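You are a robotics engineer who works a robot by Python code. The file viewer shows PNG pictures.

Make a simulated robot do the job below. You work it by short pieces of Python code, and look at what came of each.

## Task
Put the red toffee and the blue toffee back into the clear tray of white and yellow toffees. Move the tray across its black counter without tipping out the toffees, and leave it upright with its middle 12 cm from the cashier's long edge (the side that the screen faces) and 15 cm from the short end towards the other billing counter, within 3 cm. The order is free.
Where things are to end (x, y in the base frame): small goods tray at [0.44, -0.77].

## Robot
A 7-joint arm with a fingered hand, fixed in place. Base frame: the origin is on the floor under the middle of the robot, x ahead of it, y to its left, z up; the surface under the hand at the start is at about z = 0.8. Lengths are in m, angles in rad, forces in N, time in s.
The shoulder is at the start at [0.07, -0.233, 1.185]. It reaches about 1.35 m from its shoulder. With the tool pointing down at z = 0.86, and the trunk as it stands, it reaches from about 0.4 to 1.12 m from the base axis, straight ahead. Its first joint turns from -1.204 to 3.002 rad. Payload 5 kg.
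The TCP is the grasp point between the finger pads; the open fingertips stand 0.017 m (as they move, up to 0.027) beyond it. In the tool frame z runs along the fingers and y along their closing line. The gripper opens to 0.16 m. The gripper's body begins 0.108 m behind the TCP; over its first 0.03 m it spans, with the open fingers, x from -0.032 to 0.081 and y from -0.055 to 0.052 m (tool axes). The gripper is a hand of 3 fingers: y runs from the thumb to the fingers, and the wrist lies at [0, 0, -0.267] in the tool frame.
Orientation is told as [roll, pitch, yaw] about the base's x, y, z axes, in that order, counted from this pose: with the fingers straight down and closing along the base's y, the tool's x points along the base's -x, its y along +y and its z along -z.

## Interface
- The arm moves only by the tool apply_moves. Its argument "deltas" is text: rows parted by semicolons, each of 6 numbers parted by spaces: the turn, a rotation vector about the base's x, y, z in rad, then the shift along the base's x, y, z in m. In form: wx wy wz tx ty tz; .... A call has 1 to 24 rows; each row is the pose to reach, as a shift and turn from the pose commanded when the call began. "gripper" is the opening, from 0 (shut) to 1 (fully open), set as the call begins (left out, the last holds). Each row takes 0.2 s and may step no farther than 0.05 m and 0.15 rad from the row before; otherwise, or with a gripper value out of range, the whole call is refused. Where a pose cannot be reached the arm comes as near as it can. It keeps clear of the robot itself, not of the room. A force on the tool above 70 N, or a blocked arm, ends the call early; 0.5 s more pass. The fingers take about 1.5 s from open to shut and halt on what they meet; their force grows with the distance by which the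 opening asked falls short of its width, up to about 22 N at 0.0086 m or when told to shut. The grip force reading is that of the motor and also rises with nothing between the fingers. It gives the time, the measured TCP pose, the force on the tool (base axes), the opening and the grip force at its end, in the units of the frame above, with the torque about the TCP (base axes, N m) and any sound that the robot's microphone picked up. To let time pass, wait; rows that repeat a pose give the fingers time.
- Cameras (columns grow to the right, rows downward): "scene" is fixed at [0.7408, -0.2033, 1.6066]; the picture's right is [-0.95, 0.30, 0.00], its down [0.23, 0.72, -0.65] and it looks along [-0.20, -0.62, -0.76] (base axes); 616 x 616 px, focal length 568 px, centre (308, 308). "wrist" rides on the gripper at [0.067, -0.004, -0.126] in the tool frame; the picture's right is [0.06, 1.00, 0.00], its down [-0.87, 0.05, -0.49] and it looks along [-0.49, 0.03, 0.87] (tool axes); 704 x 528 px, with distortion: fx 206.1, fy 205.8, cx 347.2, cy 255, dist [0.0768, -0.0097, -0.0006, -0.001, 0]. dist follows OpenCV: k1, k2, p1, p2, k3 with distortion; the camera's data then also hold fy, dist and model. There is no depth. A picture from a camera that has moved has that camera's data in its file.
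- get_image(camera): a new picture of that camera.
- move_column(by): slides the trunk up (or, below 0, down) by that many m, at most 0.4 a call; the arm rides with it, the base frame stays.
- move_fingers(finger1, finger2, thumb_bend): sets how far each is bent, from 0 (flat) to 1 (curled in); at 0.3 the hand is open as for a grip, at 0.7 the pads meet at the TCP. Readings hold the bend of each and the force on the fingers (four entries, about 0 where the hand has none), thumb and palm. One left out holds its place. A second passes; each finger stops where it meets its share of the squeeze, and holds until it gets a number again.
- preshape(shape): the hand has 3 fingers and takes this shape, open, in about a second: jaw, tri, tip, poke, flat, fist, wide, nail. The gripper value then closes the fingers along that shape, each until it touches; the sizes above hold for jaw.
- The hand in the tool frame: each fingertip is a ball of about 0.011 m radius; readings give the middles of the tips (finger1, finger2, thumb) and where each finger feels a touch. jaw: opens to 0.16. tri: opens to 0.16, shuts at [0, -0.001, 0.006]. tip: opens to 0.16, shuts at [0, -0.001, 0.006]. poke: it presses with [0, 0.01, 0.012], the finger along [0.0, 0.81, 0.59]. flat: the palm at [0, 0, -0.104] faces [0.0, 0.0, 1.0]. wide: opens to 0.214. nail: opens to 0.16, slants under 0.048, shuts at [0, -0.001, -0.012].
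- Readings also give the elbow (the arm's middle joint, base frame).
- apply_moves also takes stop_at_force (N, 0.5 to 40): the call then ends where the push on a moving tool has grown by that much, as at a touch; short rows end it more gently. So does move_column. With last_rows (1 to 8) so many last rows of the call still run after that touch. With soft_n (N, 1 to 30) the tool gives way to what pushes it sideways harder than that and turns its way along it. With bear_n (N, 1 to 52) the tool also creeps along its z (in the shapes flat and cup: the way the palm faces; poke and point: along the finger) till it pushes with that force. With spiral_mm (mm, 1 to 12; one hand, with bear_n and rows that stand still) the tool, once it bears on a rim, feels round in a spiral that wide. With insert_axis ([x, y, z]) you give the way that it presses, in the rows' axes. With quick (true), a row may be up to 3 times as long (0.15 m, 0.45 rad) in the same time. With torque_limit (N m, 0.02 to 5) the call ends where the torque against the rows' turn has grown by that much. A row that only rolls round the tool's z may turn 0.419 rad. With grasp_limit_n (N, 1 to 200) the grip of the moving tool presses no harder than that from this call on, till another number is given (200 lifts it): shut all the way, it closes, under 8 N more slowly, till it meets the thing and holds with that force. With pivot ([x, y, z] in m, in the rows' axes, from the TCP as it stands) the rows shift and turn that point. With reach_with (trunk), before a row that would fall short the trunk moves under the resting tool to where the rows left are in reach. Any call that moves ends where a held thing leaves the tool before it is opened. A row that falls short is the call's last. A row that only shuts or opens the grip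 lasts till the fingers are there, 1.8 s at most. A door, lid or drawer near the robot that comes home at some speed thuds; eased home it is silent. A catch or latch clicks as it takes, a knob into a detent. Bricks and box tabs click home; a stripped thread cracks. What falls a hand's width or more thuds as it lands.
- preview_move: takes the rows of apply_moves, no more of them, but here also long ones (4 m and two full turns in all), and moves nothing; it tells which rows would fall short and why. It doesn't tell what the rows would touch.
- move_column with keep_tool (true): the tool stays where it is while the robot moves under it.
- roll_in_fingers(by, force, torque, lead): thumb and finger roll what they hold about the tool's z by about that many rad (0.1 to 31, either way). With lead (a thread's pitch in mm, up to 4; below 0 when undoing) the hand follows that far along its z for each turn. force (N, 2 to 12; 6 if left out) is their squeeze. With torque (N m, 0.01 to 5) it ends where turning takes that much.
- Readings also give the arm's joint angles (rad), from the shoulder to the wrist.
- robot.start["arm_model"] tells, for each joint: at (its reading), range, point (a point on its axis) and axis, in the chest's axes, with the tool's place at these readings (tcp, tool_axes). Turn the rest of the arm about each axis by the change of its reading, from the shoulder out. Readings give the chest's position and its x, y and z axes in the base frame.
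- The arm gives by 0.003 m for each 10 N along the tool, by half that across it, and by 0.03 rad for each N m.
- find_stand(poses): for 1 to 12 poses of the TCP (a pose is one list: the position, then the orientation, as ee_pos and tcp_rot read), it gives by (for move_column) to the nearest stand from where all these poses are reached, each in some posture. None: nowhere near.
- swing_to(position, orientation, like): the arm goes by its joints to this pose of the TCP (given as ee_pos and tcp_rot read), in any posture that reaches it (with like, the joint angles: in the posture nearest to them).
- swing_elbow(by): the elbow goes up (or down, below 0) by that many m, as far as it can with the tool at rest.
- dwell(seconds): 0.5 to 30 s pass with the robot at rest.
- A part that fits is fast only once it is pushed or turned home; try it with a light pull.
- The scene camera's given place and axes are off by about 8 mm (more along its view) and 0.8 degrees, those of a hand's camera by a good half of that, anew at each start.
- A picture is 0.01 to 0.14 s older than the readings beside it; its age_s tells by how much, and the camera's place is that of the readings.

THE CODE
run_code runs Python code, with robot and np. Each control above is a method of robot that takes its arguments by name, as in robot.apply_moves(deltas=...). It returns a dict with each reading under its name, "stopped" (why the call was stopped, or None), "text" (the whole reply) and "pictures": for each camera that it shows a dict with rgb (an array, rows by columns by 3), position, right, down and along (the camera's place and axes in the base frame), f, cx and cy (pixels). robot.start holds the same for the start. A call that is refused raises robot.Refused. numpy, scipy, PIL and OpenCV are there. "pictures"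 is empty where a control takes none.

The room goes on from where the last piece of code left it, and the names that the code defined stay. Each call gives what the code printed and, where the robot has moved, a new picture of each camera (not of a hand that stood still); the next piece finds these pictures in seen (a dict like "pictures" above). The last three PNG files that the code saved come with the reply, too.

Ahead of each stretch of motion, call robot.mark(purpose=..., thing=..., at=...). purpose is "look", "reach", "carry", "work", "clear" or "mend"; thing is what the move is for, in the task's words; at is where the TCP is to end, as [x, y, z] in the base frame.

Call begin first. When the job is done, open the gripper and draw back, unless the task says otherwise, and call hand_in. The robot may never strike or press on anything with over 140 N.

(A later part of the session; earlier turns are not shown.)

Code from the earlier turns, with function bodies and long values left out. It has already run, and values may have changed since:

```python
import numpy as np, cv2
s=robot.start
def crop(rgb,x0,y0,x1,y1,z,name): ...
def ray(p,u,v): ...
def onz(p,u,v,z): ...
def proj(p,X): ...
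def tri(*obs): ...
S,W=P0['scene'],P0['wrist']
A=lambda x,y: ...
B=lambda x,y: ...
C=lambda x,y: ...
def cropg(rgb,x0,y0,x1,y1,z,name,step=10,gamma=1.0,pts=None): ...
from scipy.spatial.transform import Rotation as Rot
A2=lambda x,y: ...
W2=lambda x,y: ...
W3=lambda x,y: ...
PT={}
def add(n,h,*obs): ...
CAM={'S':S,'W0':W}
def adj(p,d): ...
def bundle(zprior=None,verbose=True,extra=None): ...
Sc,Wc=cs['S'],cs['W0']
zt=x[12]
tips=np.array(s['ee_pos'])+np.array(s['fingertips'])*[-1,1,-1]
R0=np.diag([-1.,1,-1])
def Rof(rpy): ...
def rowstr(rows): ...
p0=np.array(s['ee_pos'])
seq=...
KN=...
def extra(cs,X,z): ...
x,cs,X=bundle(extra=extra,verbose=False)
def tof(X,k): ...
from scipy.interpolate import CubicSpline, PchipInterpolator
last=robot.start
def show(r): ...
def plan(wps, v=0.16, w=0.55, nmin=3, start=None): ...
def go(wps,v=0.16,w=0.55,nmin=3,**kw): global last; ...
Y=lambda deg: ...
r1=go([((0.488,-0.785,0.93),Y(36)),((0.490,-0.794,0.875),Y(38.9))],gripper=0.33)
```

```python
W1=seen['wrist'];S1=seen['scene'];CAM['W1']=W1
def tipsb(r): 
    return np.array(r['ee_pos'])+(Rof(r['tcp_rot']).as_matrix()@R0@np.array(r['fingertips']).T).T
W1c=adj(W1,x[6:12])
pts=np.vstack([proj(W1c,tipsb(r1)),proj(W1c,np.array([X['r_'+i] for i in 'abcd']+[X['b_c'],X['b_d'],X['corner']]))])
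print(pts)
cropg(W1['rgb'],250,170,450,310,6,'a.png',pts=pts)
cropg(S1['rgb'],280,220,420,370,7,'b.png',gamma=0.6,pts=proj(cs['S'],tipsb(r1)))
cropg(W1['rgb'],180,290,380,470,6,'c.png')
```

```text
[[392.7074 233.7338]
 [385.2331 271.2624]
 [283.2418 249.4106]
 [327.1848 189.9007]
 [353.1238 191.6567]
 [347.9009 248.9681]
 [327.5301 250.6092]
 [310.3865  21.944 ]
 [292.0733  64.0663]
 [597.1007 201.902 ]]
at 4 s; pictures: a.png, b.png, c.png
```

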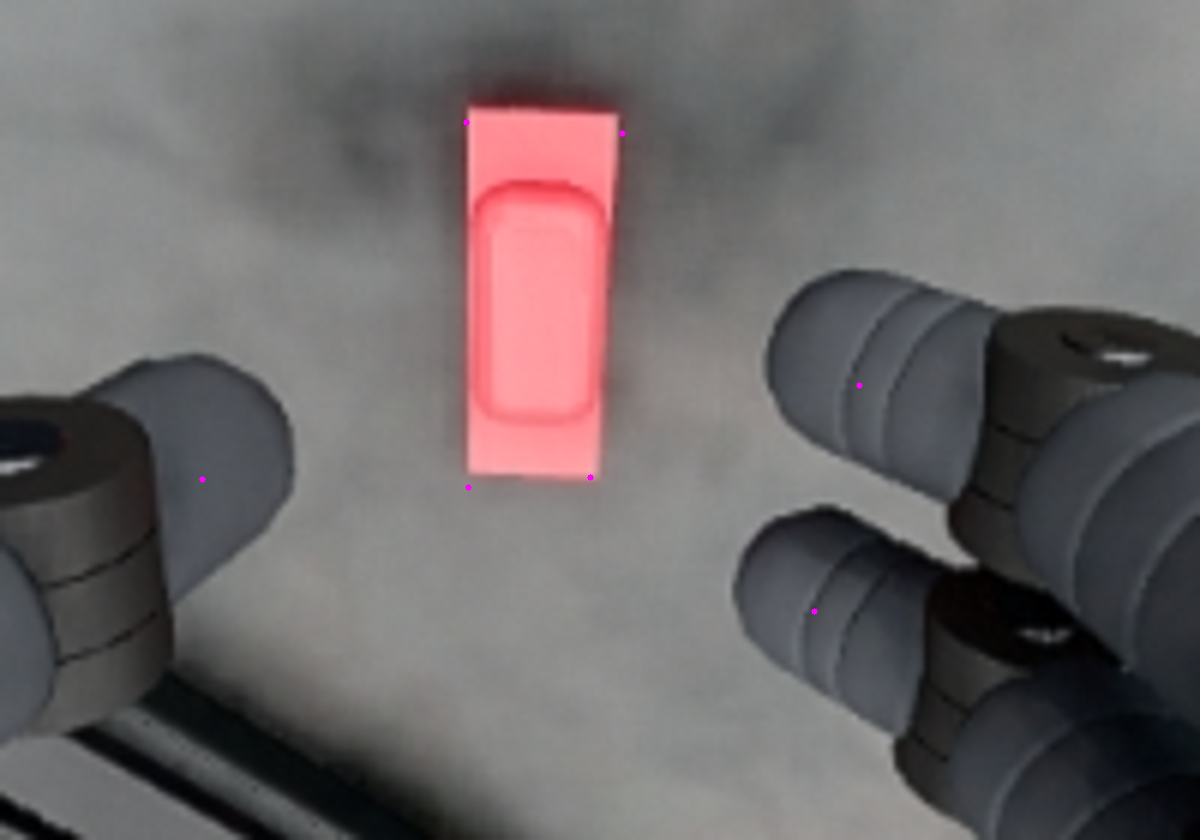

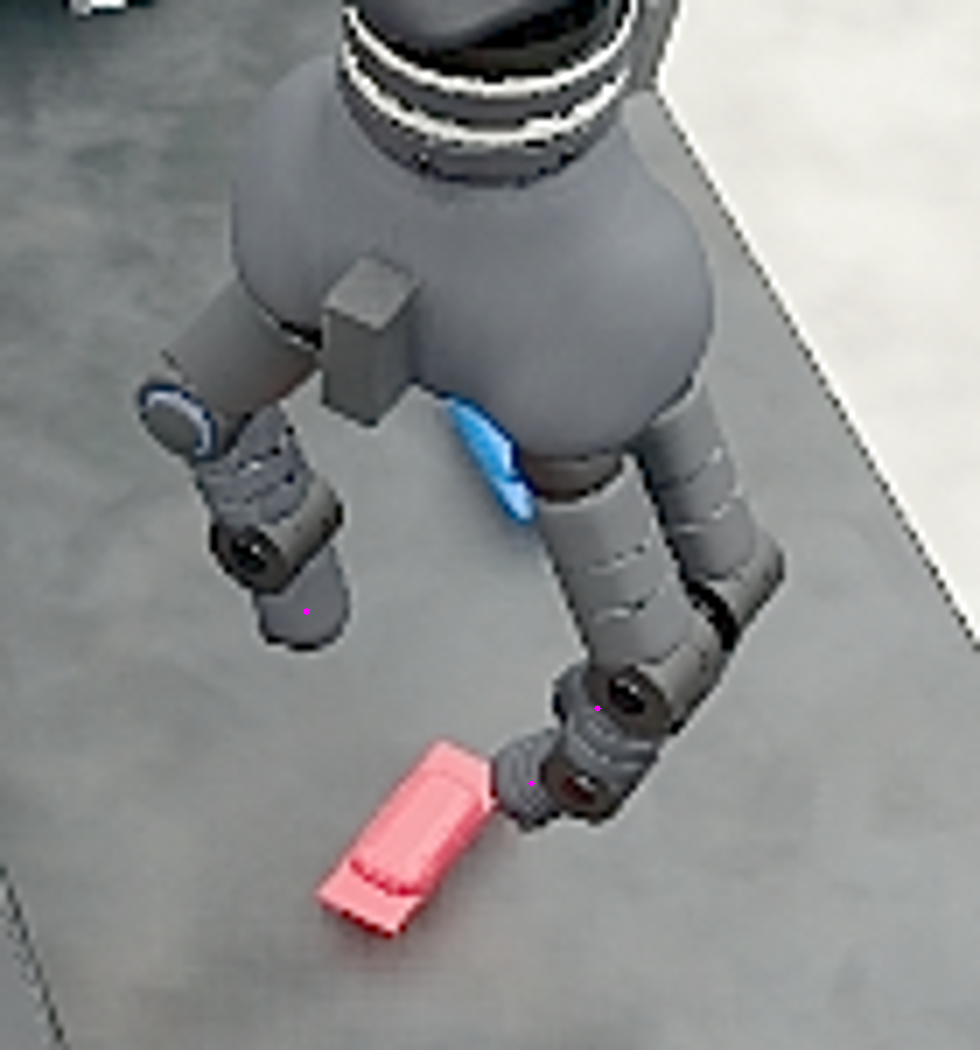

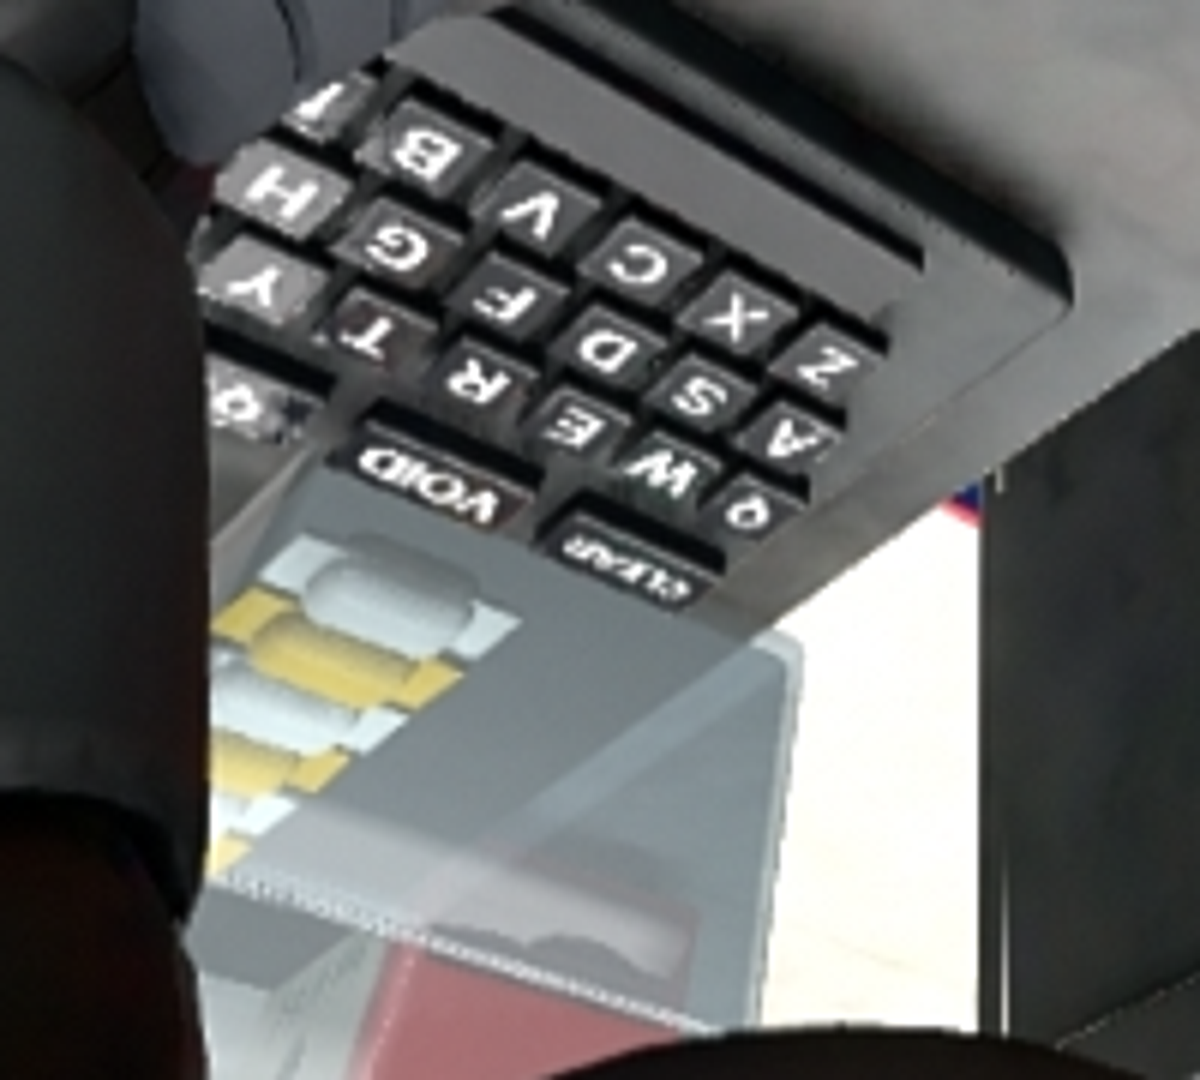

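```python
a6=lambda x,y:(250+x/6-.5,170+y/6-.5)
c6=lambda x,y:(180+x/6-.5,290+y/6-.5)
b7=lambda x,y:(280+x/7-.5,220+y/7-.5)
add('r_a',None,('W1',*a6(468,106)));add('r_b',None,('W1',*a6(620,114)));add('r_c',None,('W1',*a6(600,479)));add('r_d',None,('W1',*a6(468,473)))
add('b_c',None,('W1',309.8,15.5));add('b_d',None,('W1',291.8,57.3));add('corner',0,('W1',597.5,198.5))
for n,a in [('Q',(748,512)),('Z',(828,364)),('A',(795,438)),('T',(372,335)),('G',(398,249))]: add('k'+n,None,('W1',*c6(*a)))
t1=tipsb(r1)
KN+= [('W1',t1[0],a6(860,362),2.5),('W1',t1[1],a6(818,592),2.5),('W1',t1[2],a6(190,458),2.5),('S',t1[1],b7(532,780),1.5),('S',t1[2],b7(303,606),1.5)]
x,cs,X=bundle(extra=extra,verbose=False)
print(extra(cs,X,0))
for n in ['corner','farcorner','rim_n-','rim_n+','rim_f-','rim_f+','scr','r_a','r_b','r_c','r_d','b_c','b_d','kQ']: print(n,X[n],[np.round(proj(cs[c],X[n])[0]-(u,v),1).tolist() for c,u,v in PT[n][1]])
print(tof(X,'r'),tof(X,'b'))
# knuckles: wrist rays cut with the fingers' side planes, in the tool frame
def totool(r,P): return (Rof(r['tcp_rot']).as_matrix()@R0).T@(np.array(P)-np.array(r['ee_pos']))
def cutx(r,cam,u,v,xx):
    o,d=ray(cam,u,v);o=totool(r,o);d=(Rof(r['tcp_rot']).as_matrix()@R0).T@d
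    return o+d*(xx-o[0])/d[0]
for n,uv in [('f1 mid',(503,265)),('f1 dist',(435,229))]: print(n,cutx(r1,cs['W1'],*uv,0.028))
for n,uv in [('th mid',(150,281)),('th dist',(250,243))]: print(n,cutx(r1,cs['W1'],*uv,0.015))
for n,uv in [('f2 mid',b7(628,692)),('f2 dist',b7(577,787))]: print(n,cutx(r1,cs['S'],*uv,-0.028))
for n,uv in [('th mid',b7(178,420)),('th dist',b7(252,556))]: print(n,cutx(r1,cs['S'],*uv,-0.015))
print('open:')
for n,uv in [('f1 mid',(533,270)),('f1 dist',(500,233))]: print(n,cutx(s,cs['W0'],*uv,0.028))
for n,uv in [('th mid',(135,284)),('th dist',(170,241))]: print(n,cutx(s,cs['W0'],*uv,0.015))
```

```text
scene [ 0.0079  0.0034 -0.0067  0.004  -0.0081  0.0021] wrist [ 0.0055  0.0087  0.007   0.0066 -0.0009  0.002 ] z 0.7997935112611722 +- 0.0017310058319393827 cost 33.056511402495495
[ 0.7089 -0.5382  0.6358 -1.1826  0.0558 -0.3131 -0.37   -0.1923  0.0657
 -0.2734 -0.2624  0.2069  0.0783  0.3678 -0.1068  0.3167  0.5122  0.4777
 -0.3514  0.3843 -0.0474  0.585 ]
corner [ 0.32   -0.6266  0.7993] [[-0.2, 0.2], [-0.2, 0.0], [0.2, 0.1]]
farcorner [ 1.0368 -0.6281  0.7998] [[0.2, 0.2], [-0.6, 0.3]]
rim_n- [ 0.7576 -0.7627  0.8794] [[-0.1, -0.1], [0.1, -0.1]]
rim_n+ [ 0.7583 -0.617   0.8793] [[0.2, 0.2], [-0.3, 0.3]]
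rim_f- [ 0.9543 -0.7623  0.8784] [[-0.0, -0.0], [0.1, -0.0]]
rim_f+ [ 0.9538 -0.616   0.8789] [[0.1, 0.1], [-0.3, 0.2]]
scr [ 0.9585 -0.7183  0.8872] [[-0.1, -0.2], [0.2, -0.2]]
r_a [ 0.4727 -0.8214  0.811 ] [[-0.1, -0.1], [0.1, -0.2], [-0.0, 0.0]]
r_b [ 0.4585 -0.8041  0.8112] [[0.1, 0.3], [-0.5, 0.2], [0.1, 0.0]]
r_c [ 0.5055 -0.7653  0.8104] [[0.4, -0.1], [0.3, 0.3], [-0.1, -0.1]]
r_d [ 0.5201 -0.7825  0.8098] [[-0.1, 0.1], [-0.3, -0.1], [0.0, 0.1]]
b_c [ 0.4033 -0.8915  0.8093] [[-0.0, 0.1], [-0.1, -0.0], [0.0, 0.0]]
b_d [ 0.426  -0.8893  0.8105] [[-0.0, -0.1], [-0.1, -0.6], [-0.1, 0.2]]
kQ [ 0.684  -0.6858  0.8272] [[-0.3, -0.3], [0.2, 0.1], [0.3, -0.1]]
(array([ 0.4892, -0.7933,  0.8106]), np.float64(39.43160439639166), np.float64(0.06113105984049463), np.float64(0.02251757668751596)) (array([ 0.4171, -0.9208,  0.8106]), np.float64(94.59006408065089), np.float64(0.06093477802620612), np.float64(0.0230973759687548))
f1 mid [ 0.028   0.0636 -0.0558]
f1 dist [ 0.028   0.0518 -0.0205]
th mid [ 0.015  -0.0682 -0.0567]
th dist [ 0.015  -0.0467 -0.0215]
f2 mid [-0.028   0.0645 -0.0601]
f2 dist [-0.028   0.0552 -0.0201]
th mid [-0.015  -0.0653 -0.0604]
th dist [-0.015  -0.0435 -0.0263]
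open:
f1 mid [ 0.028   0.0692 -0.0596]
f1 dist [ 0.028   0.0806 -0.0249]
th mid [ 0.015  -0.0706 -0.0597]
th dist [ 0.015  -0.0829 -0.0257]
at 4 s; pictures: none, as the robot has not moved
```

```python
robot.mark(purpose='reach',thing='red toffee',at=[0.4892,-0.7933,0.8195])
r2=go([((0.4892,-0.7933,0.8195),Y(39.4))],v=0.09)
if r2['stopped'] is None and abs(r2['ft_force'][2])<8:
    last=r3=robot.apply_moves(deltas='0 0 0 0 0 0',gripper=0.0,grasp_limit_n=10); show(r3); print(r3['text'])
```

```text
stopped None
time 5.3
ee_pos [0.491, -0.7931, 0.8302]
tcp_rot [0.023, 0.004, 0.688]
ft_force [-3.7, 0.0, 29.4]
ft_torque [0.78, 0.65, 0.07]
grip_width 0.0541
grasp_force 0.0
finger forces [14.7, 15.3, 0.1, 0.0, 0.1, 0.0]
fingertips [[0.0144, 0.0357, 0.0048], [-0.0149, 0.0351, 0.0041], [0.0, -0.0377, 0.0042]]
joint angles [-0.08, 2.012, -0.431, 1.813, -0.983, 0.325, -0.433]
at 5 s; pictures: scene, wrist
```

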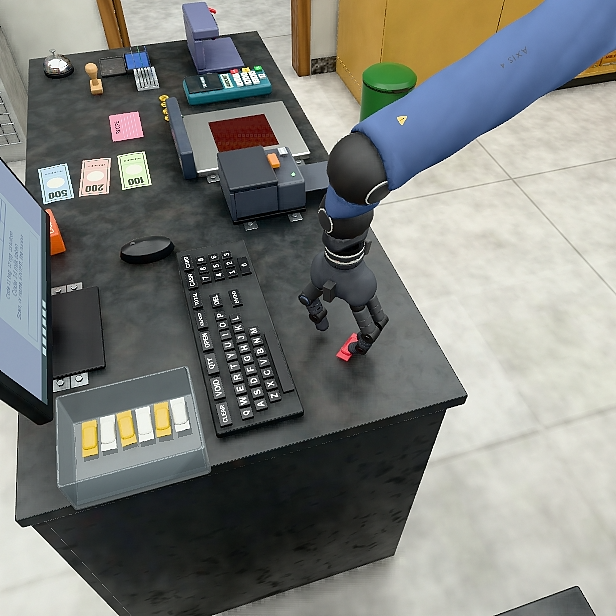

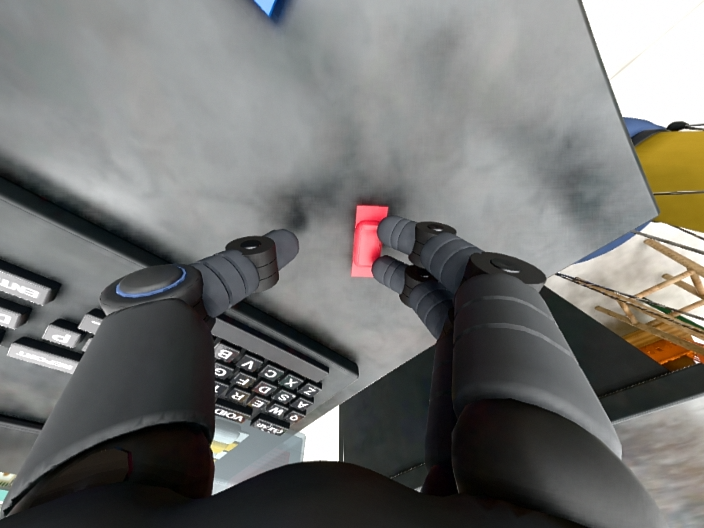

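```python
print(r2['text'])
W2p=seen['wrist'];S2=seen['scene']
W2c=adj(W2p,x[6:12])
pts=np.vstack([proj(W2c,tipsb(r2)),proj(W2c,np.array([X['r_'+i] for i in 'abcd']+[X['b_c'],X['b_d'],X['corner']]))])
print(pts)
cropg(W2p['rgb'],250,170,450,310,6,'a.png',pts=pts)
cropg(S2['rgb'],280,250,420,380,7,'b.png',gamma=0.6,pts=proj(cs['S'],np.array([X['r_'+i] for i in 'abcd'])))
```

```text
time: 5.3
ee_pos: [0.491, -0.7931, 0.8302]
tcp_rot: [0.023, 0.004, 0.688]
ft_force: [-3.7, 0.0, 29.4]
ft_torque: [0.78, 0.65, 0.07]
grip_width: 0.0541
grasp_force: 0.0
shape: jaw
bend: [0.58, 0.58, 0.57]
finger forces: [14.7, 15.3, 0.1, 0.0, 0.1, 0.0]
fingertips: [[0.0144, 0.0357, 0.0048], [-0.0149, 0.0351, 0.0041], [0.0, -0.0377, 0.0042]]
touch: [[0.0151, 0.0349, 0.0149], [-0.0146, 0.0348, 0.0151], -]
joint angles: [-0.08, 2.012, -0.431, 1.813, -0.983, 0.325, -0.433]
elbow: [0.1197, -0.7487, 1.4069]
joints allow a turn about the tool's z of: [3.491, -2.967]
trunk travel left (down, up): [-0.575, 0.365]
chest position: [-0.0002, -0.0062, 1.1847]
chest axes: [[1.0, -0.0002, -0.0005], [0.0002, 1.0, 0.0043], [0.0005, -0.0043, 1.0]]
[[391.1401 232.5942]
 [384.012  269.3569]
 [282.9298 246.5608]
 [324.2749 197.0511]
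 [356.8862 198.8854]
 [350.9271 271.762 ]
 [323.9327 270.8191]
 [299.2355 -47.6967]
 [273.8337  16.5599]
 [657.8719 212.4784]]
at 5 s; pictures: a.png, b.png
```

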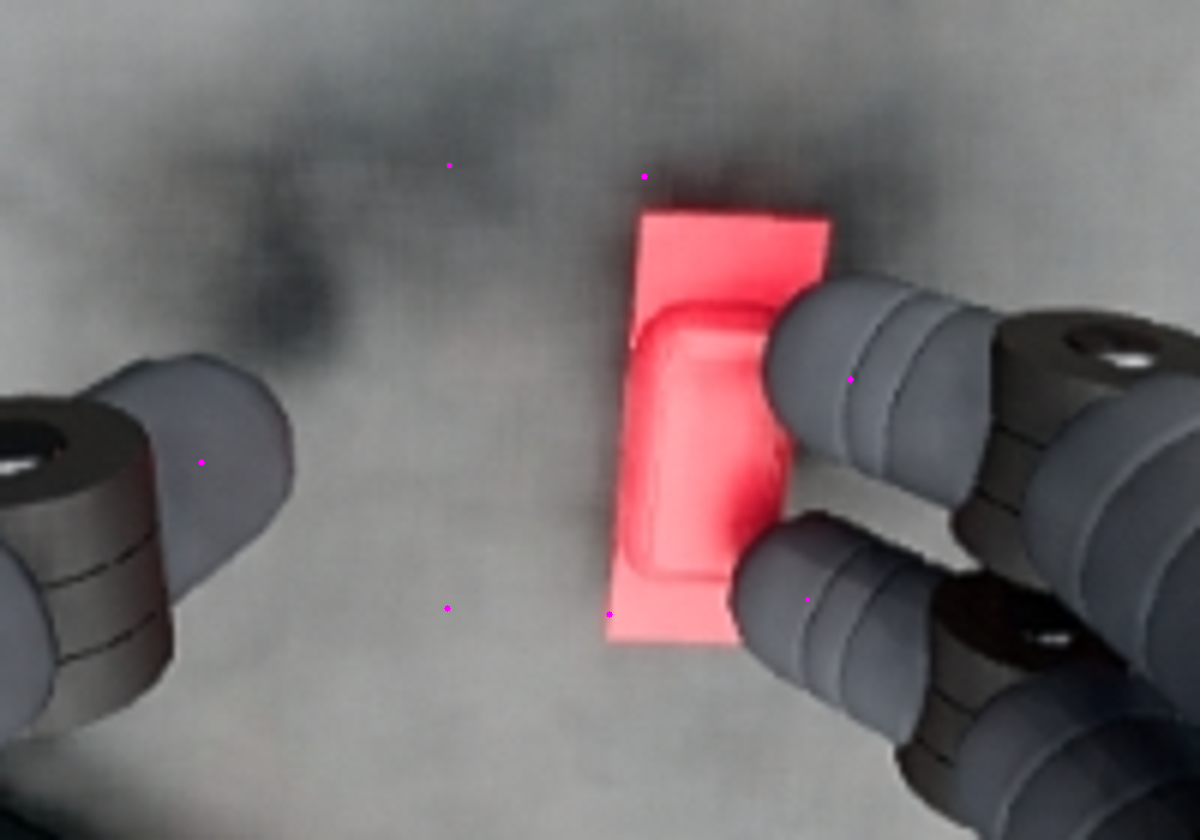

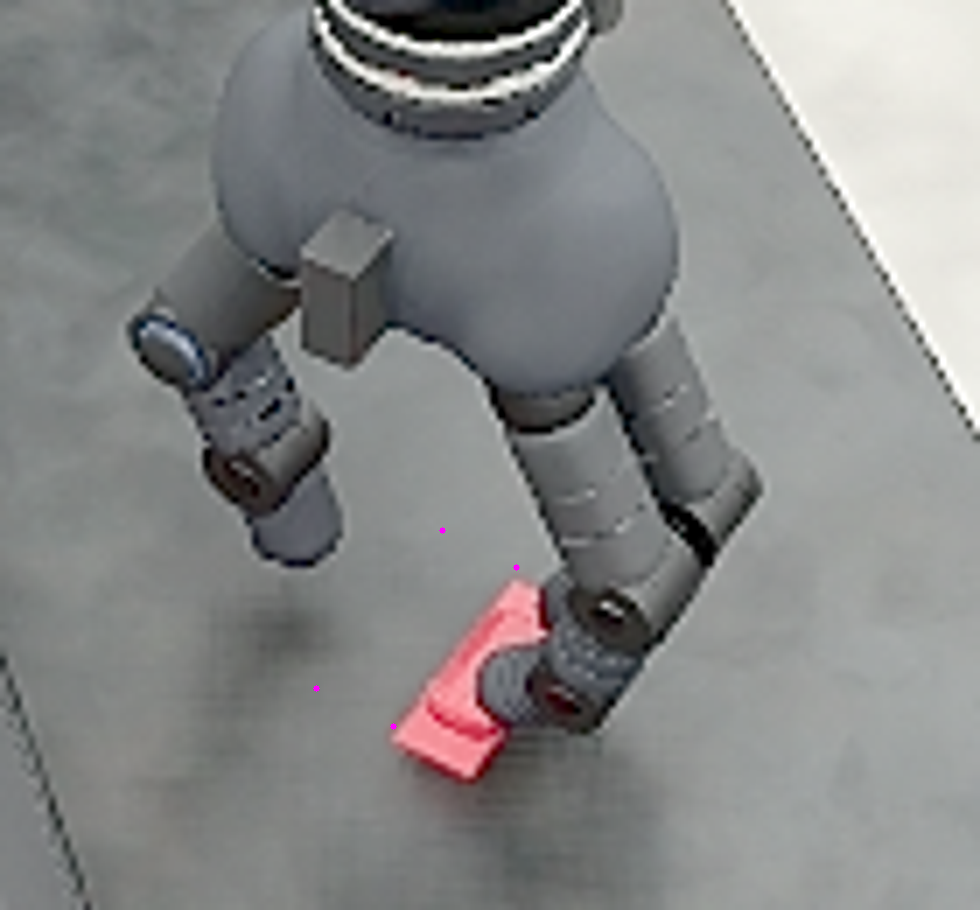

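```python
b7b=lambda x,y:(280+x/7-.5,250+y/7-.5)
Sc=cs['S']
ra=tri((W2c,*a6(641,212)),(Sc,*b7b(517,578)));rd=tri((W2c,*a6(606,641)),(Sc,*b7b(391,738)))
print(ra,rd)
qa,qb,qd=[onz(W2c,*a6(*p),0.8106) for p in [(641,212),(832,220),(606,641)]]
print(qa,qb,qd,(qb+qd)/2,np.degrees(np.arctan2(*(qd-qa)[1::-1])))
sa,sc_,sd=[onz(Sc,*b7b(*p),0.8106) for p in [(517,578),(470,779),(391,738)]]
print(sa,sc_,sd,(sa+sc_)/2,np.degrees(np.arctan2(*(sd-sa)[1::-1])))
```

```text
(array([ 0.4606, -0.801 ,  0.8112]), np.float64(0.001208296748414937)) (array([ 0.5081, -0.7621,  0.8109]), np.float64(0.0009217263133617295))
[ 0.4618 -0.8014  0.8106] [ 0.4473 -0.7839  0.8106] [ 0.5091 -0.7624  0.8106] [ 0.4782 -0.7732  0.8106] 39.456937157046724
[ 0.4593 -0.8008  0.8106] [ 0.4927 -0.7441  0.8106] [ 0.5073 -0.7617  0.8106] [ 0.476  -0.7725  0.8106] 39.1731056531782
at 5 s; pictures: none, as the robot has not moved
```

```python
robot.mark(purpose='mend',thing='red toffee',at=[0.4772,-0.7728,0.8195])
cmd={'ee_pos':[0.4892,-0.7933,0.8195],'tcp_rot':list(Y(39.4))}
rows=plan([((0.4892,-0.7933,0.838),Y(39.4)),((0.485,-0.786,0.844),Y(39.4)),((0.4772,-0.7728,0.844),Y(39.4))],v=0.07,start=cmd)
print(rows)
last=r3=robot.apply_moves(deltas=rowstr(rows));show(r3)
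```

```text
[[ 0.      0.      0.      0.      0.      0.0037]
 [ 0.      0.      0.      0.      0.      0.0112]
 [ 0.      0.      0.     -0.001   0.0018  0.0217]
 [ 0.      0.      0.     -0.0063  0.0109  0.0245]
 [ 0.      0.      0.     -0.0101  0.0173  0.0245]
 [ 0.      0.      0.     -0.012   0.0205  0.0245]]
stopped None
time 6.9
ee_pos [0.479, -0.7721, 0.844]
tcp_rot [-0.001, 0.002, 0.686]
ft_force [-0.2, -0.2, 0.2]
ft_torque [-0.01, 0.02, -0.04]
grip_width 0.0529
grasp_force 0.1
finger forces [0.1, 0.0, 0.1, 0.0, 0.0, 0.0]
fingertips [[0.0148, 0.0371, 0.006], [-0.0149, 0.0377, 0.006], [0.0, -0.0377, 0.0042]]
joint angles [0.003, 2.044, -0.487, 1.904, -0.972, 0.29, -0.38]
at 7 s; pictures: scene, wrist
```

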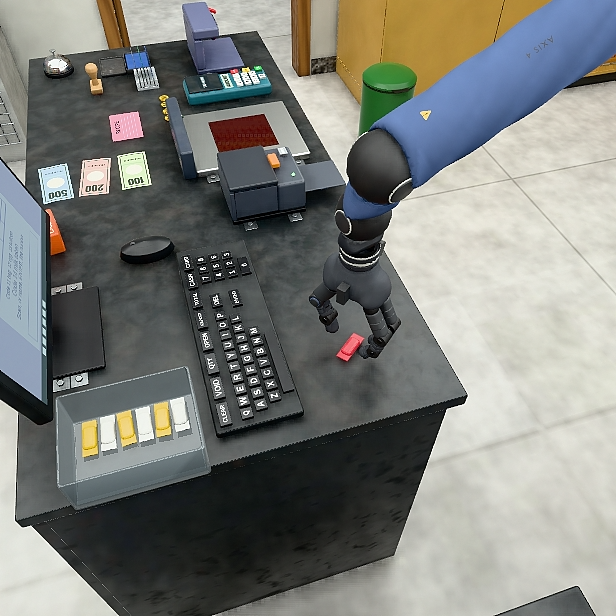

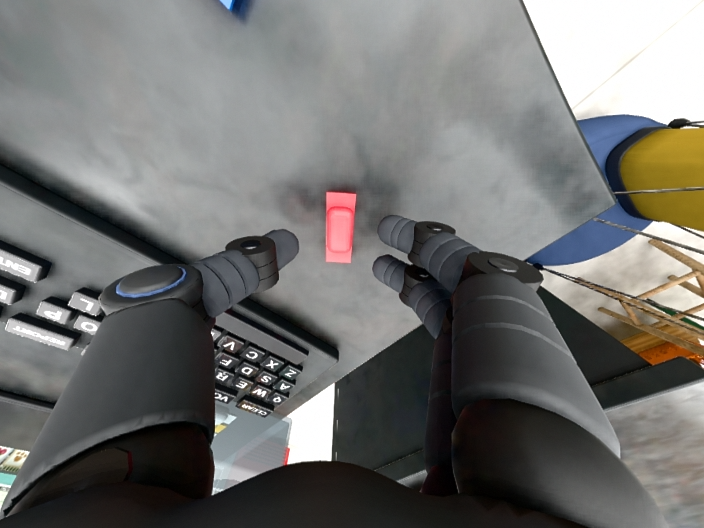

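```python
def mask(rgb,col):
    a=np.asarray(rgb).astype(int);R,G,Bl=a[...,0],a[...,1],a[...,2]
    return ((R>150)&(R-G>55)&(R-Bl>40)&(G-Bl<25)) if col=='red' else ((Bl>150)&(Bl-R>70))
def find(cam,col,near,z=0.8106,rad=0.06):
    m=mask(cam['rgb'],col).astype(np.uint8)
    cn,_=cv2.findContours(m,cv2.RETR_EXTERNAL,cv2.CHAIN_APPROX_NONE)
    best=None
    for c in cn:
        if cv2.contourArea(c)<40: continue
        P=np.array([onz(cam,float(u),float(v),z)[:2] for u,v in c[:,0]])
        if np.linalg.norm(P.mean(0)-near[:2])<rad and (best is None or len(P)>len(best)): best=P
    if best is None: return None
    (cx,cy),(w,h),an=cv2.minAreaRect((best*1000).astype(np.float32))
    if w<h: w,h,an=h,w,an+90
    return np.array([cx,cy])/1000,an%180,w,h
wc=lambda p:adj(p,x[6:12]); sc=lambda p:adj(p,x[:6])
fw=find(wc(seen['wrist']),'red',np.array([.477,-.773]));print(fw,find(sc(seen['scene']),'red',np.array([.477,-.773])))
assert np.linalg.norm(fw[0]-[.4772,-.7728])<0.004
c=(fw[0]+[.4772,-.7728])/2
r4=go([((c[0],c[1],0.8195),Y(39.3))],v=0.06,stop_at_force=5)
if r4['stopped'] is None and abs(r4['ft_force'][2])<5:
    robot.mark(purpose='reach',thing='red toffee',at=[c[0],c[1],0.8195])
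    last=r5=robot.apply_moves(deltas='0 0 0 0 0 0',gripper=0.0,grasp_limit_n=10); print(r5['text'])
```

```text
(array([ 0.4775, -0.774 ]), 38.581356048583984, 61.16041564941406, 23.076078414916992) (array([ 0.4763, -0.7725]), 39.640953063964844, 61.9208869934082, 22.920673370361328)
stopped None
time 8.4
ee_pos [0.4774, -0.7735, 0.8192]
tcp_rot [0.0, 0.002, 0.686]
ft_force [0.8, -0.5, -0.9]
ft_torque [0.01, 0.0, 0.01]
grip_width 0.0529
grasp_force 0.0
finger forces [0.1, 0.0, 0.0, 0.0, 0.1, 0.1]
fingertips [[0.0148, 0.0371, 0.006], [-0.0149, 0.0377, 0.006], [0.0, -0.0377, 0.0042]]
joint angles [-0.016, 2.012, -0.492, 1.895, -0.958, 0.26, -0.386]
time: 10.5
ee_pos: [0.4774, -0.7735, 0.8192]
tcp_rot: [-0.001, 0.002, 0.686]
ft_force: [-0.8, 0.5, -0.5]
mean force: [-0.06, -0.14, 0.11]
ft_torque: [0.02, 0.05, -0.01]
grip_width: 0.0201
grasp_force: 10.3
shape: jaw
bend: [0.67, 0.66, 0.64]
finger forces: [4.0, 4.0, 0.0, 0.0, 8.0, 0.0]
fingertips: [[0.0146, 0.0172, 0.0065], [-0.0152, 0.0178, 0.0059], [-0.0001, -0.0227, 0.0042]]
touch: [[0.0155, 0.0092, 0.0058], [-0.0152, 0.0093, 0.0057], [0.0006, -0.0128, 0.0038]]
joint angles: [-0.016, 2.012, -0.492, 1.895, -0.958, 0.26, -0.386]
elbow: [0.1086, -0.7476, 1.4104]
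joints allow a turn about the tool's z of: [3.491, -2.793]
trunk travel left (down, up): [-0.575, 0.365]
chest position: [0.0022, -0.0071, 1.1844]
chest axes: [[1.0, 0.0, -0.002], [0.0, 1.0, 0.0065], [0.002, -0.0065, 1.0]]
at 11 s; pictures: scene, wrist
```

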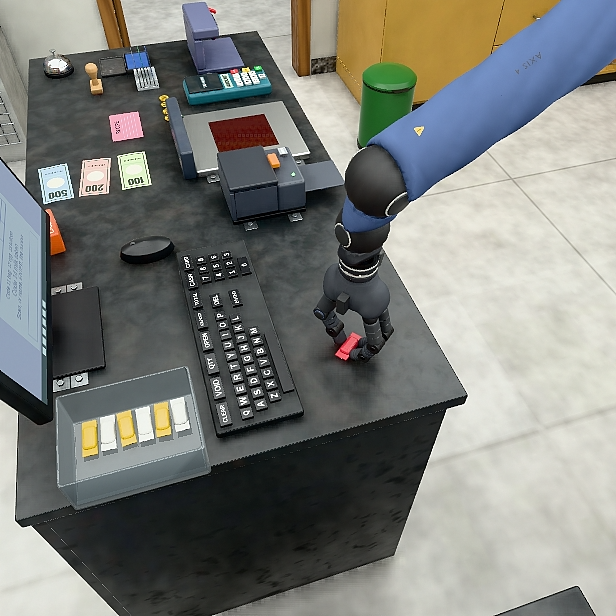

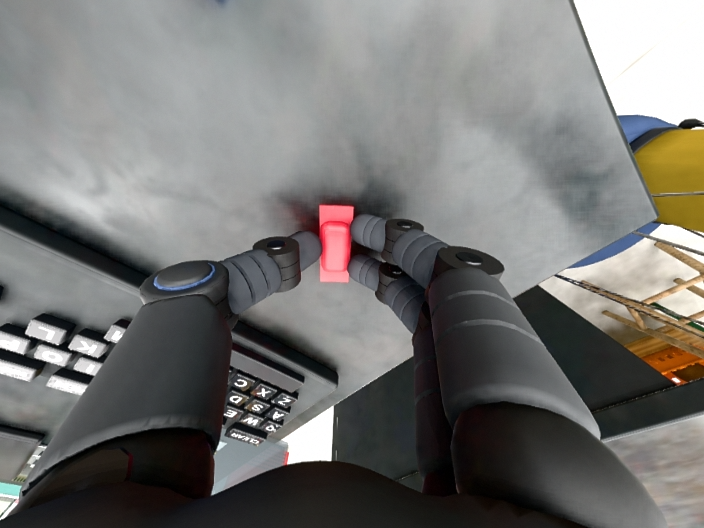

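```python
W5=wc(seen['wrist'])
for n,uv in [('f1 mid',(470,260)),('f1 dist',(404,226))]: print(n,cutx(r5,W5,*uv,0.028))
for n,uv in [('th mid',(183,274)),('th dist',(277,243))]: print(n,cutx(r5,W5,*uv,0.015))
def YT(yaw,tilt): return tuple((Rot.from_euler('y',-np.radians(tilt))*Rot.from_euler('z',np.radians(yaw))).as_euler('xyz'))
wps=[((0.480,-0.772,0.86),Y(40)),((0.56,-0.745,0.92),YT(52,3)),((0.76,-0.68,0.935),YT(80,12)),((0.884,-0.657,0.915),YT(90,15))]
rows=plan(wps,v=0.19);print(len(rows))
pv=robot.preview_move(deltas=rowstr(rows));print(pv['text'])
if 'every row is in reach' in pv['text']:
    robot.mark(purpose='carry',thing='red toffee',at=[0.884,-0.657,0.829])
    r6=go(wps,v=0.19)
```

```text
f1 mid [ 0.028   0.0533 -0.0524]
f1 dist [ 0.028   0.0361 -0.0175]
th mid [ 0.015  -0.0596 -0.0518]
th dist [ 0.015  -0.0326 -0.02  ]
15
every row is in reach
fingertips at the last pose, as now bent (base frame): [[0.868, -0.672, 0.905], [0.868, -0.642, 0.905], [0.906, -0.657, 0.917]]
stopped None
time 14.4
ee_pos [0.8842, -0.659, 0.9137]
tcp_rot [-0.259, 0.0, 1.577]
ft_force [-0.4, 0.5, -0.2]
ft_torque [-0.01, 0.0, -0.02]
grip_width 0.0197
grasp_force 9.8
finger forces [4.0, 4.0, 0.1, 0.0, 8.0, 0.0]
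fingertips [[0.0146, 0.0172, 0.0065], [-0.0152, 0.0178, 0.0059], [-0.0001, -0.0227, 0.0042]]
joint angles [-0.78, 2.384, 0.195, 1.44, -0.611, 0.48, -0.916]
at 14 s; pictures: scene, wrist
```

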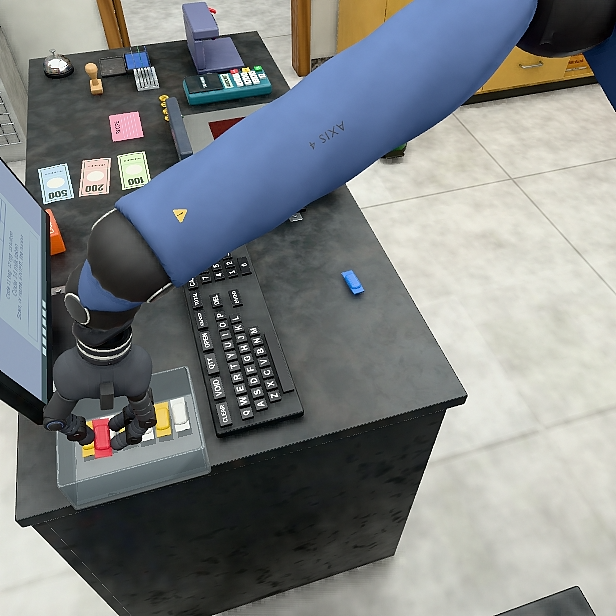

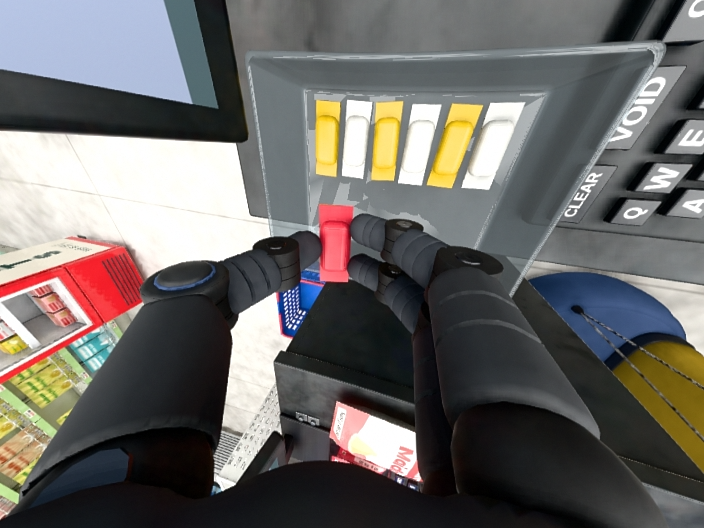

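```python
W6=seen['wrist'];CAM['W6']=W6;W6c=wc(W6)
pts=proj(W6c,np.array([X[n] for n in ['rim_n-','rim_n+','rim_f-','rim_f+','scr','kQ','kA']]));print(pts)
cropg(W6['rgb'],200,20,450,260,5,'a.png',pts=pts,gamma=0.8)
cropg(W6['rgb'],450,20,704,320,4,'b.png',pts=pts,gamma=0.8)
```

```text
[[655.0464  49.8599]
 [497.766  306.2441]
 [247.9794  57.0363]
 [276.2062 261.8221]
 [247.2046 141.4833]
 [629.3105 213.9927]
 [687.6962 206.686 ]]
at 14 s; pictures: a.png, b.png
```

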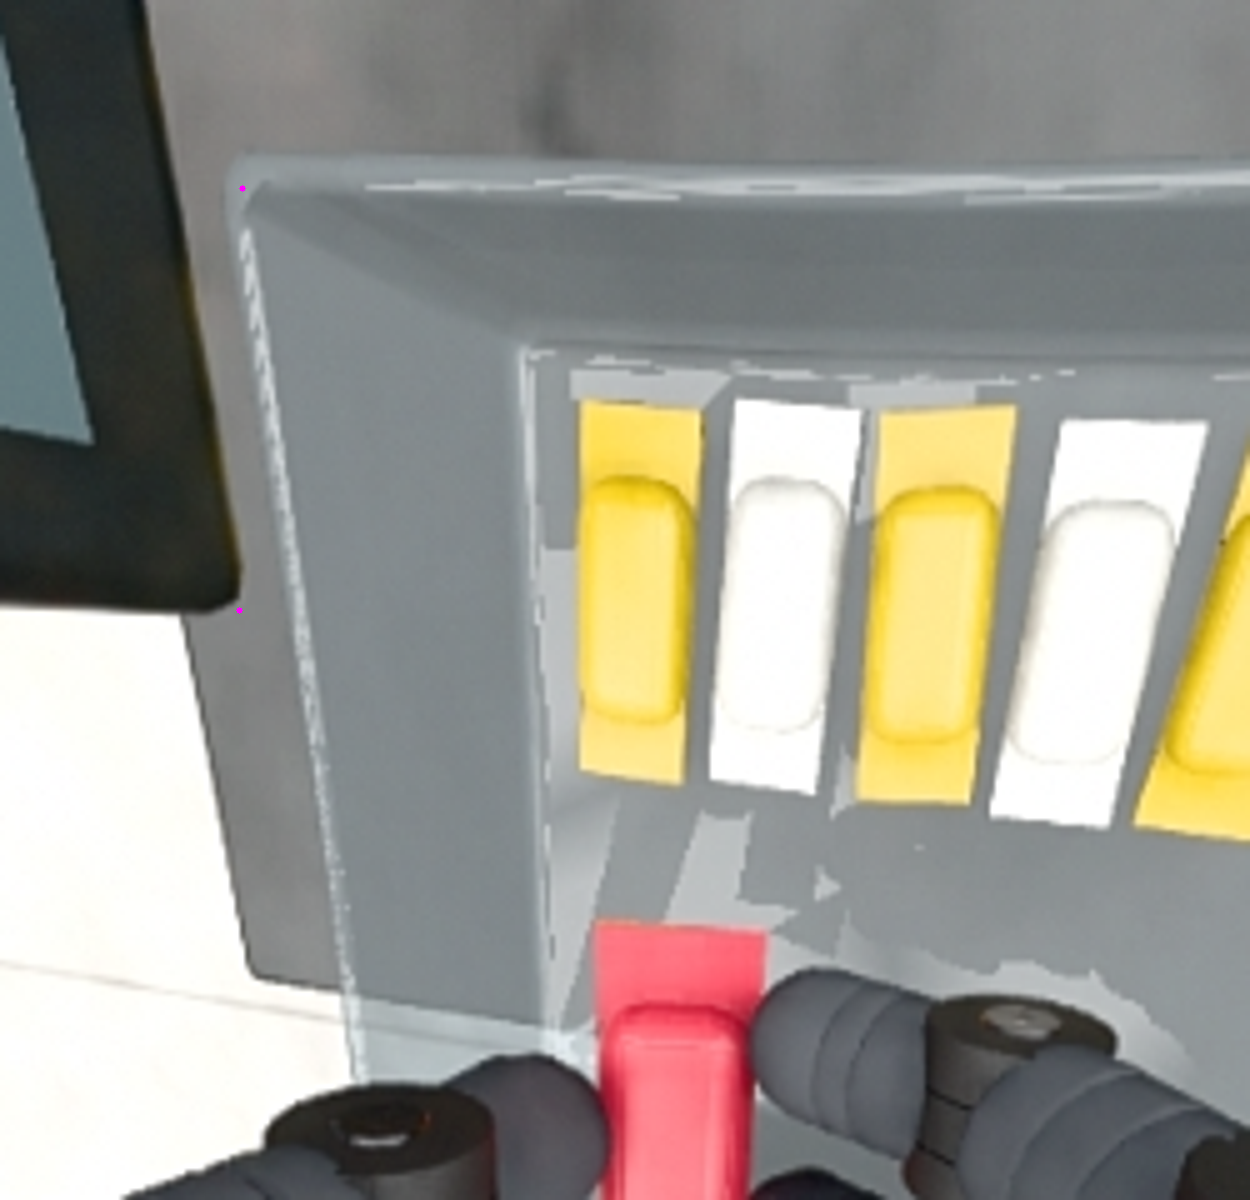

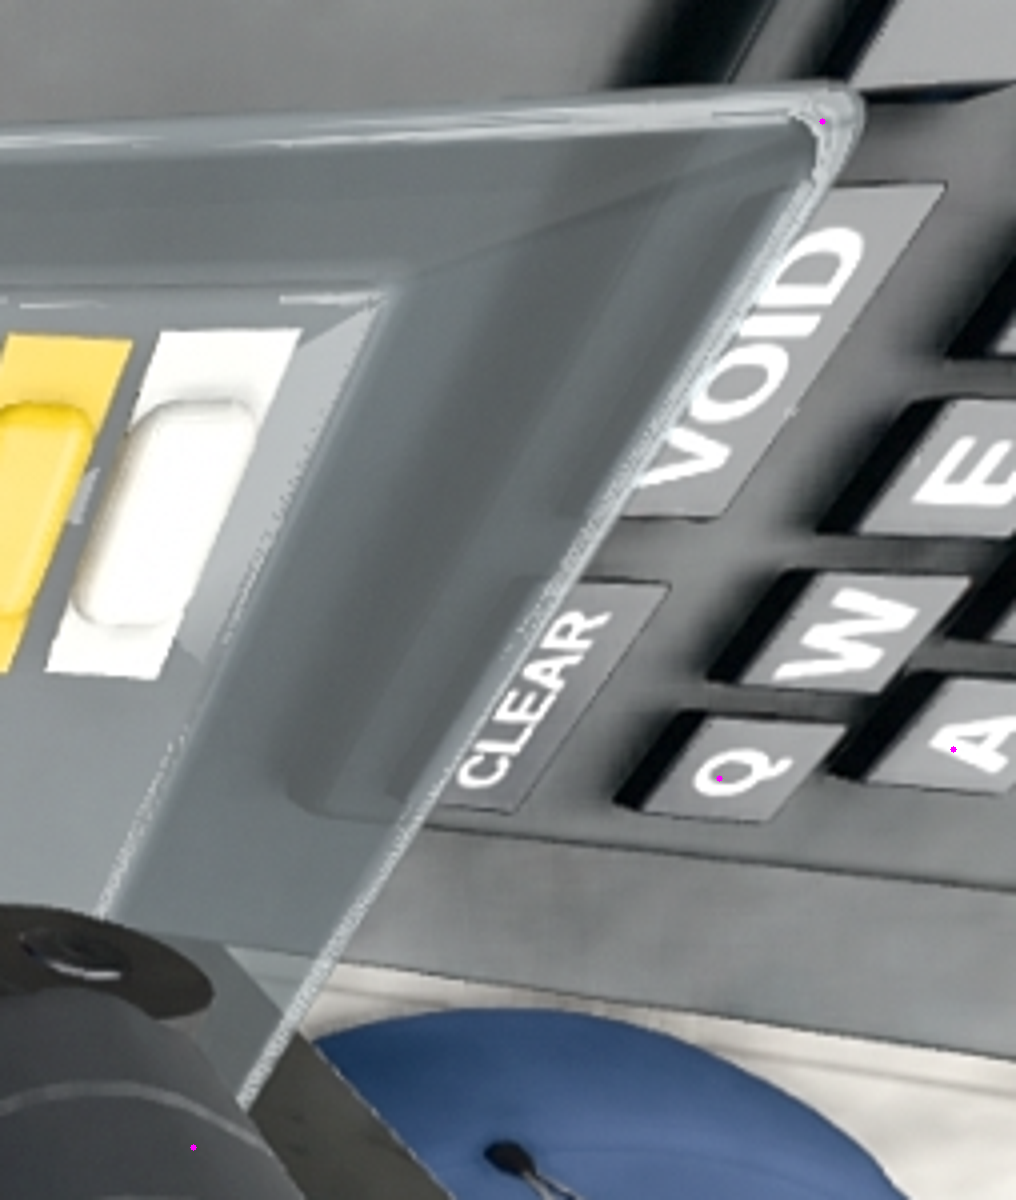

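```python
a5=lambda x,y:(200+x/5-.5,20+y/5-.5); b4=lambda x,y:(450+x/4-.5,20+y/4-.5)
add('rim_n-',None,('W6',*b4(830,112)));add('rim_f-',None,('W6',*a5(246,175)));add('scr',None,('W6',*a5(240,603)))
add('kQ',None,('W6',*b4(738,772)));add('kA',None,('W6',*b4(975,742)));add('farcorner',0,('W6',*a5(250,977)))
add('y1a',None,('S',*A(332,470)),('W6',*a5(579,771)));add('y1b',None,('S',*A(392,458)),('W6',*a5(683,785)))
add('y3a',None,('S',*A(488,428)),('W6',*a5(856,801)));add('y3b',None,('S',*A(546,413)),('W6',*a5(971,803)))
add('w6a',None,('S',*A(700,368)),('W6',*b4(46,671)));add('w6b',None,('S',*A(758,356)),('W6',*b4(161,678)))
x,cs,X=bundle(extra=extra,verbose=False)
for n in ['corner','farcorner','rim_n-','rim_n+','rim_f-','rim_f+','scr','y1a','y1b','y3a','y3b','w6a','w6b','kQ']: print(n,X[n],[np.round(proj(cs[c],X[n])[0]-(u,v),1).tolist() for c,u,v in PT[n][1]])
Wk=cs['W6']
print('floor corner +y far',onz(Wk,*a5(555,1043),0.804),'-y far',onz(Wk,*a5(528,352),0.804),'-y near',onz(Wk,*b4(385,295),0.804))
print('rim outer -y',onz(Wk,*a5(800,162),0.879),'inner',onz(Wk,*a5(800,200),0.879))
print('kbd far corner',onz(Wk,*b4(290,800),0.82))
print('held toffee',[totool(r6,P) for P in [onz(Wk,320,205.3,0.905)]], cutx(r6,Wk,*a5(680,926),0.031))
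```

```text
scene [ 0.0075  0.0036 -0.005   0.0042 -0.0088  0.0043] wrist [ 0.0049  0.0084  0.009   0.0065 -0.0011  0.0025] z 0.8010127384752717 +- 0.0015625380852940047 cost 43.11664733724609
corner [ 0.3207 -0.6267  0.8001] [[-0.3, 0.1], [-0.3, 0.1], [0.2, 0.1]]
farcorner [ 1.0354 -0.6287  0.8017] [[0.0, 0.4], [-0.5, 0.5], [0.3, -0.3]]
rim_n- [ 0.7577 -0.7628  0.8787] [[-0.5, 0.7], [0.4, -0.2], [0.1, -0.1]]
rim_n+ [ 0.7576 -0.6177  0.8801] [[0.2, 0.2], [-0.3, 0.3]]
rim_f- [ 0.9526 -0.7628  0.8792] [[0.2, 0.1], [0.1, -0.1], [-0.1, -0.0]]
rim_f+ [ 0.9526 -0.6171  0.8798] [[0.1, 0.1], [-0.3, 0.2]]
scr [ 0.9571 -0.719   0.8881] [[-0.0, -0.1], [0.2, -0.2], [-0.0, 0.0]]
y1a [ 0.9373 -0.6916  0.814 ] [[-0.7, -0.1], [0.5, 0.1]]
y1b [ 0.9153 -0.6909  0.8119] [[-0.4, -0.0], [0.3, 0.0]]
y3a [ 0.8787 -0.6918  0.8135] [[-0.1, 0.0], [0.1, 0.0]]
y3b [ 0.8565 -0.6932  0.811 ] [[0.3, -0.1], [-0.2, -0.0]]
w6a [ 0.7962 -0.6929  0.8154] [[0.5, -0.4], [-0.3, 0.0]]
w6b [ 0.773  -0.6931  0.8138] [[0.9, -0.9], [-0.5, 0.1]]
kQ [ 0.6834 -0.6865  0.8277] [[-0.3, -0.3], [0.1, 0.0], [0.2, -0.1], [-0.0, 0.0]]
floor corner +y far [ 0.9493 -0.6249  0.804 ] -y far [ 0.95   -0.7595  0.804 ] -y near [ 0.7599 -0.7593  0.804 ]
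rim outer -y [ 0.8848 -0.7652  0.879 ] inner [ 0.8845 -0.7623  0.879 ]
kbd far corner [ 0.7416 -0.6712  0.82  ]
held toffee [array([ 0.0279, -0.0115,  0.0121])] [ 0.031  -0.0011  0.0047]
at 14 s; pictures: none, as the robot has not moved
```

```python
robot.mark(purpose='carry',thing='red toffee',at=[0.886,-0.657,0.8285])
r7=go([((0.885,-0.657,0.89),YT(90,15)),((0.886,-0.657,0.8285),YT(90,15))],v=0.08,stop_at_force=4)
print(r7['text'][:200])
```

```text
stopped None
time 18.8
ee_pos [0.8861, -0.6564, 0.8306]
tcp_rot [-0.263, -0.002, 1.567]
ft_force [0.2, 0.7, -0.4]
ft_torque [-0.02, 0.01, 0.01]
grip_width 0.0197
grasp_force 9.5
finger forces [4.1, 4.0, 0.0, 0.0, 8.0, 0.0]
fingertips [[0.0146, 0.0172, 0.0065], [-0.0152, 0.0178, 0.0059], [-0.0001, -0.0227, 0.0042]]
joint angles [-0.901, 2.368, 0.22, 1.438, -0.538, 0.394, -0.883]
time: 18.8
ee_pos: [0.8861, -0.6564, 0.8306]
tcp_rot: [-0.263, -0.002, 1.567]
ft_force: [0.2, 0.7, -0.4]
ft_torque: [-0.02, 0.01, 0.01]
grip_width: 0.0197
grasp_force: 9.5
shape: jaw
bend: [0.67, 0.67
at 19 s; pictures: scene, wrist
```

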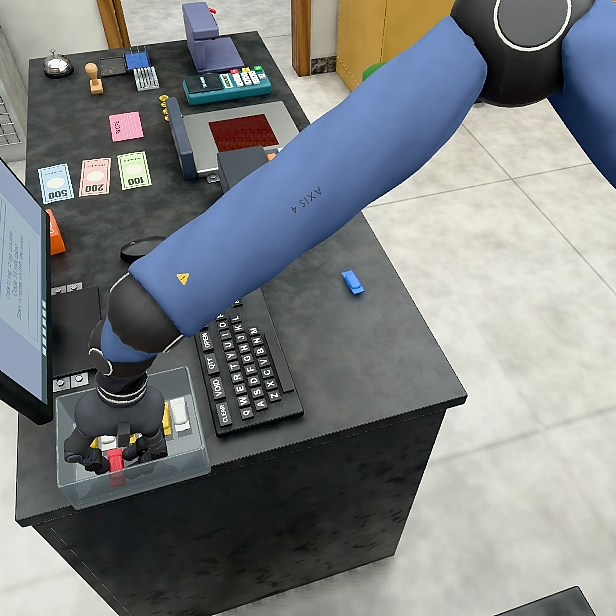

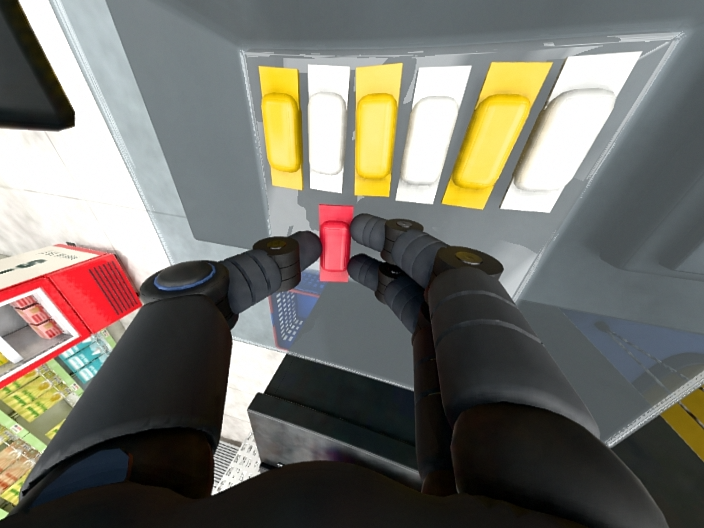

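```python
robot.mark(purpose='clear',thing='red toffee',at=[0.875,-0.665,0.90])
last=r8=robot.apply_moves(deltas='0 0 0 0 0 0',gripper=0.23);show(r8)
wps=[((0.885,-0.657,0.86),YT(90,15)),((0.876,-0.663,0.898),YT(82,11)),((0.855,-0.690,0.916),Y(0))]
pv=robot.preview_move(deltas=rowstr(plan(wps,v=0.12,w=0.7)));print(pv['text'])
if 'every row is in reach' in pv['text'] and r8['grip_width']>0.03:
    robot.mark(purpose='reach',thing='small goods tray',at=[0.855,-0.690,0.868])
    r9=go(wps,v=0.12,w=0.7)
    if r9['stopped'] is None:
        last=r10=robot.preshape(shape='wide');print(r10['text'])
```

```text
stopped None
time 20.1
ee_pos [0.8861, -0.6565, 0.8307]
tcp_rot [-0.263, -0.002, 1.567]
ft_force [0.0, 0.2, -1.1]
ft_torque [-0.03, 0.03, -0.02]
grip_width 0.0368
grasp_force 0.1
finger forces [0.0, 0.0, 0.0, 0.1, 0.0, 0.0]
fingertips [[0.0159, 0.0281, 0.006], [-0.0152, 0.0293, 0.0059], [0.0005, -0.0295, 0.0049]]
joint angles [-0.901, 2.368, 0.22, 1.438, -0.538, 0.394, -0.883]
every row is in reach
fingertips at the last pose, as now bent (base frame): [[0.84, -0.66, 0.909], [0.87, -0.66, 0.909], [0.855, -0.719, 0.91]]
stopped None
time 23.7
ee_pos [0.8537, -0.6889, 0.9144]
tcp_rot [0.001, 0.003, 0.001]
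ft_force [0.1, 0.1, -0.8]
ft_torque [-0.03, 0.0, 0.02]
grip_width 0.0371
grasp_force 0.2
finger forces [0.0, 0.0, 0.0, 0.0, 0.0, 0.0]
fingertips [[0.0159, 0.0281, 0.006], [-0.0152, 0.0293, 0.0059], [0.0005, -0.0295, 0.0049]]
joint angles [-0.949, 2.375, 0.435, 1.19, -1.089, 0.637, 0.33]
time: 24.6
ee_pos: [0.8541, -0.6889, 0.9145]
tcp_rot: [0.001, 0.003, 0.003]
ft_force: [0.1, -0.8, -0.4]
ft_torque: [-0.01, -0.03, -0.02]
grip_width: 0.1734
grasp_force: 0.0
shape: wide
bend: [0.12, 0.12, 0.34]
finger forces: [0.1, 0.0, 0.1, 0.0, 0.1, 0.0]
fingertips: [[0.0158, 0.1151, -0.0079], [-0.0146, 0.1142, -0.008], [0.0001, -0.1148, -0.0115]]
joint angles: [-0.949, 2.377, 0.435, 1.189, -1.089, 0.639, 0.328]
elbow: [0.429, -0.6125, 1.3993]
trunk travel left (down, up): [-0.575, 0.365]
chest position: [0.0048, -0.0067, 1.1846]
chest axes: [[1.0, 0.0, -0.0046], [0.0, 1.0, 0.0056], [0.0046, -0.0056, 1.0]]
at 25 s; pictures: scene, wrist
```

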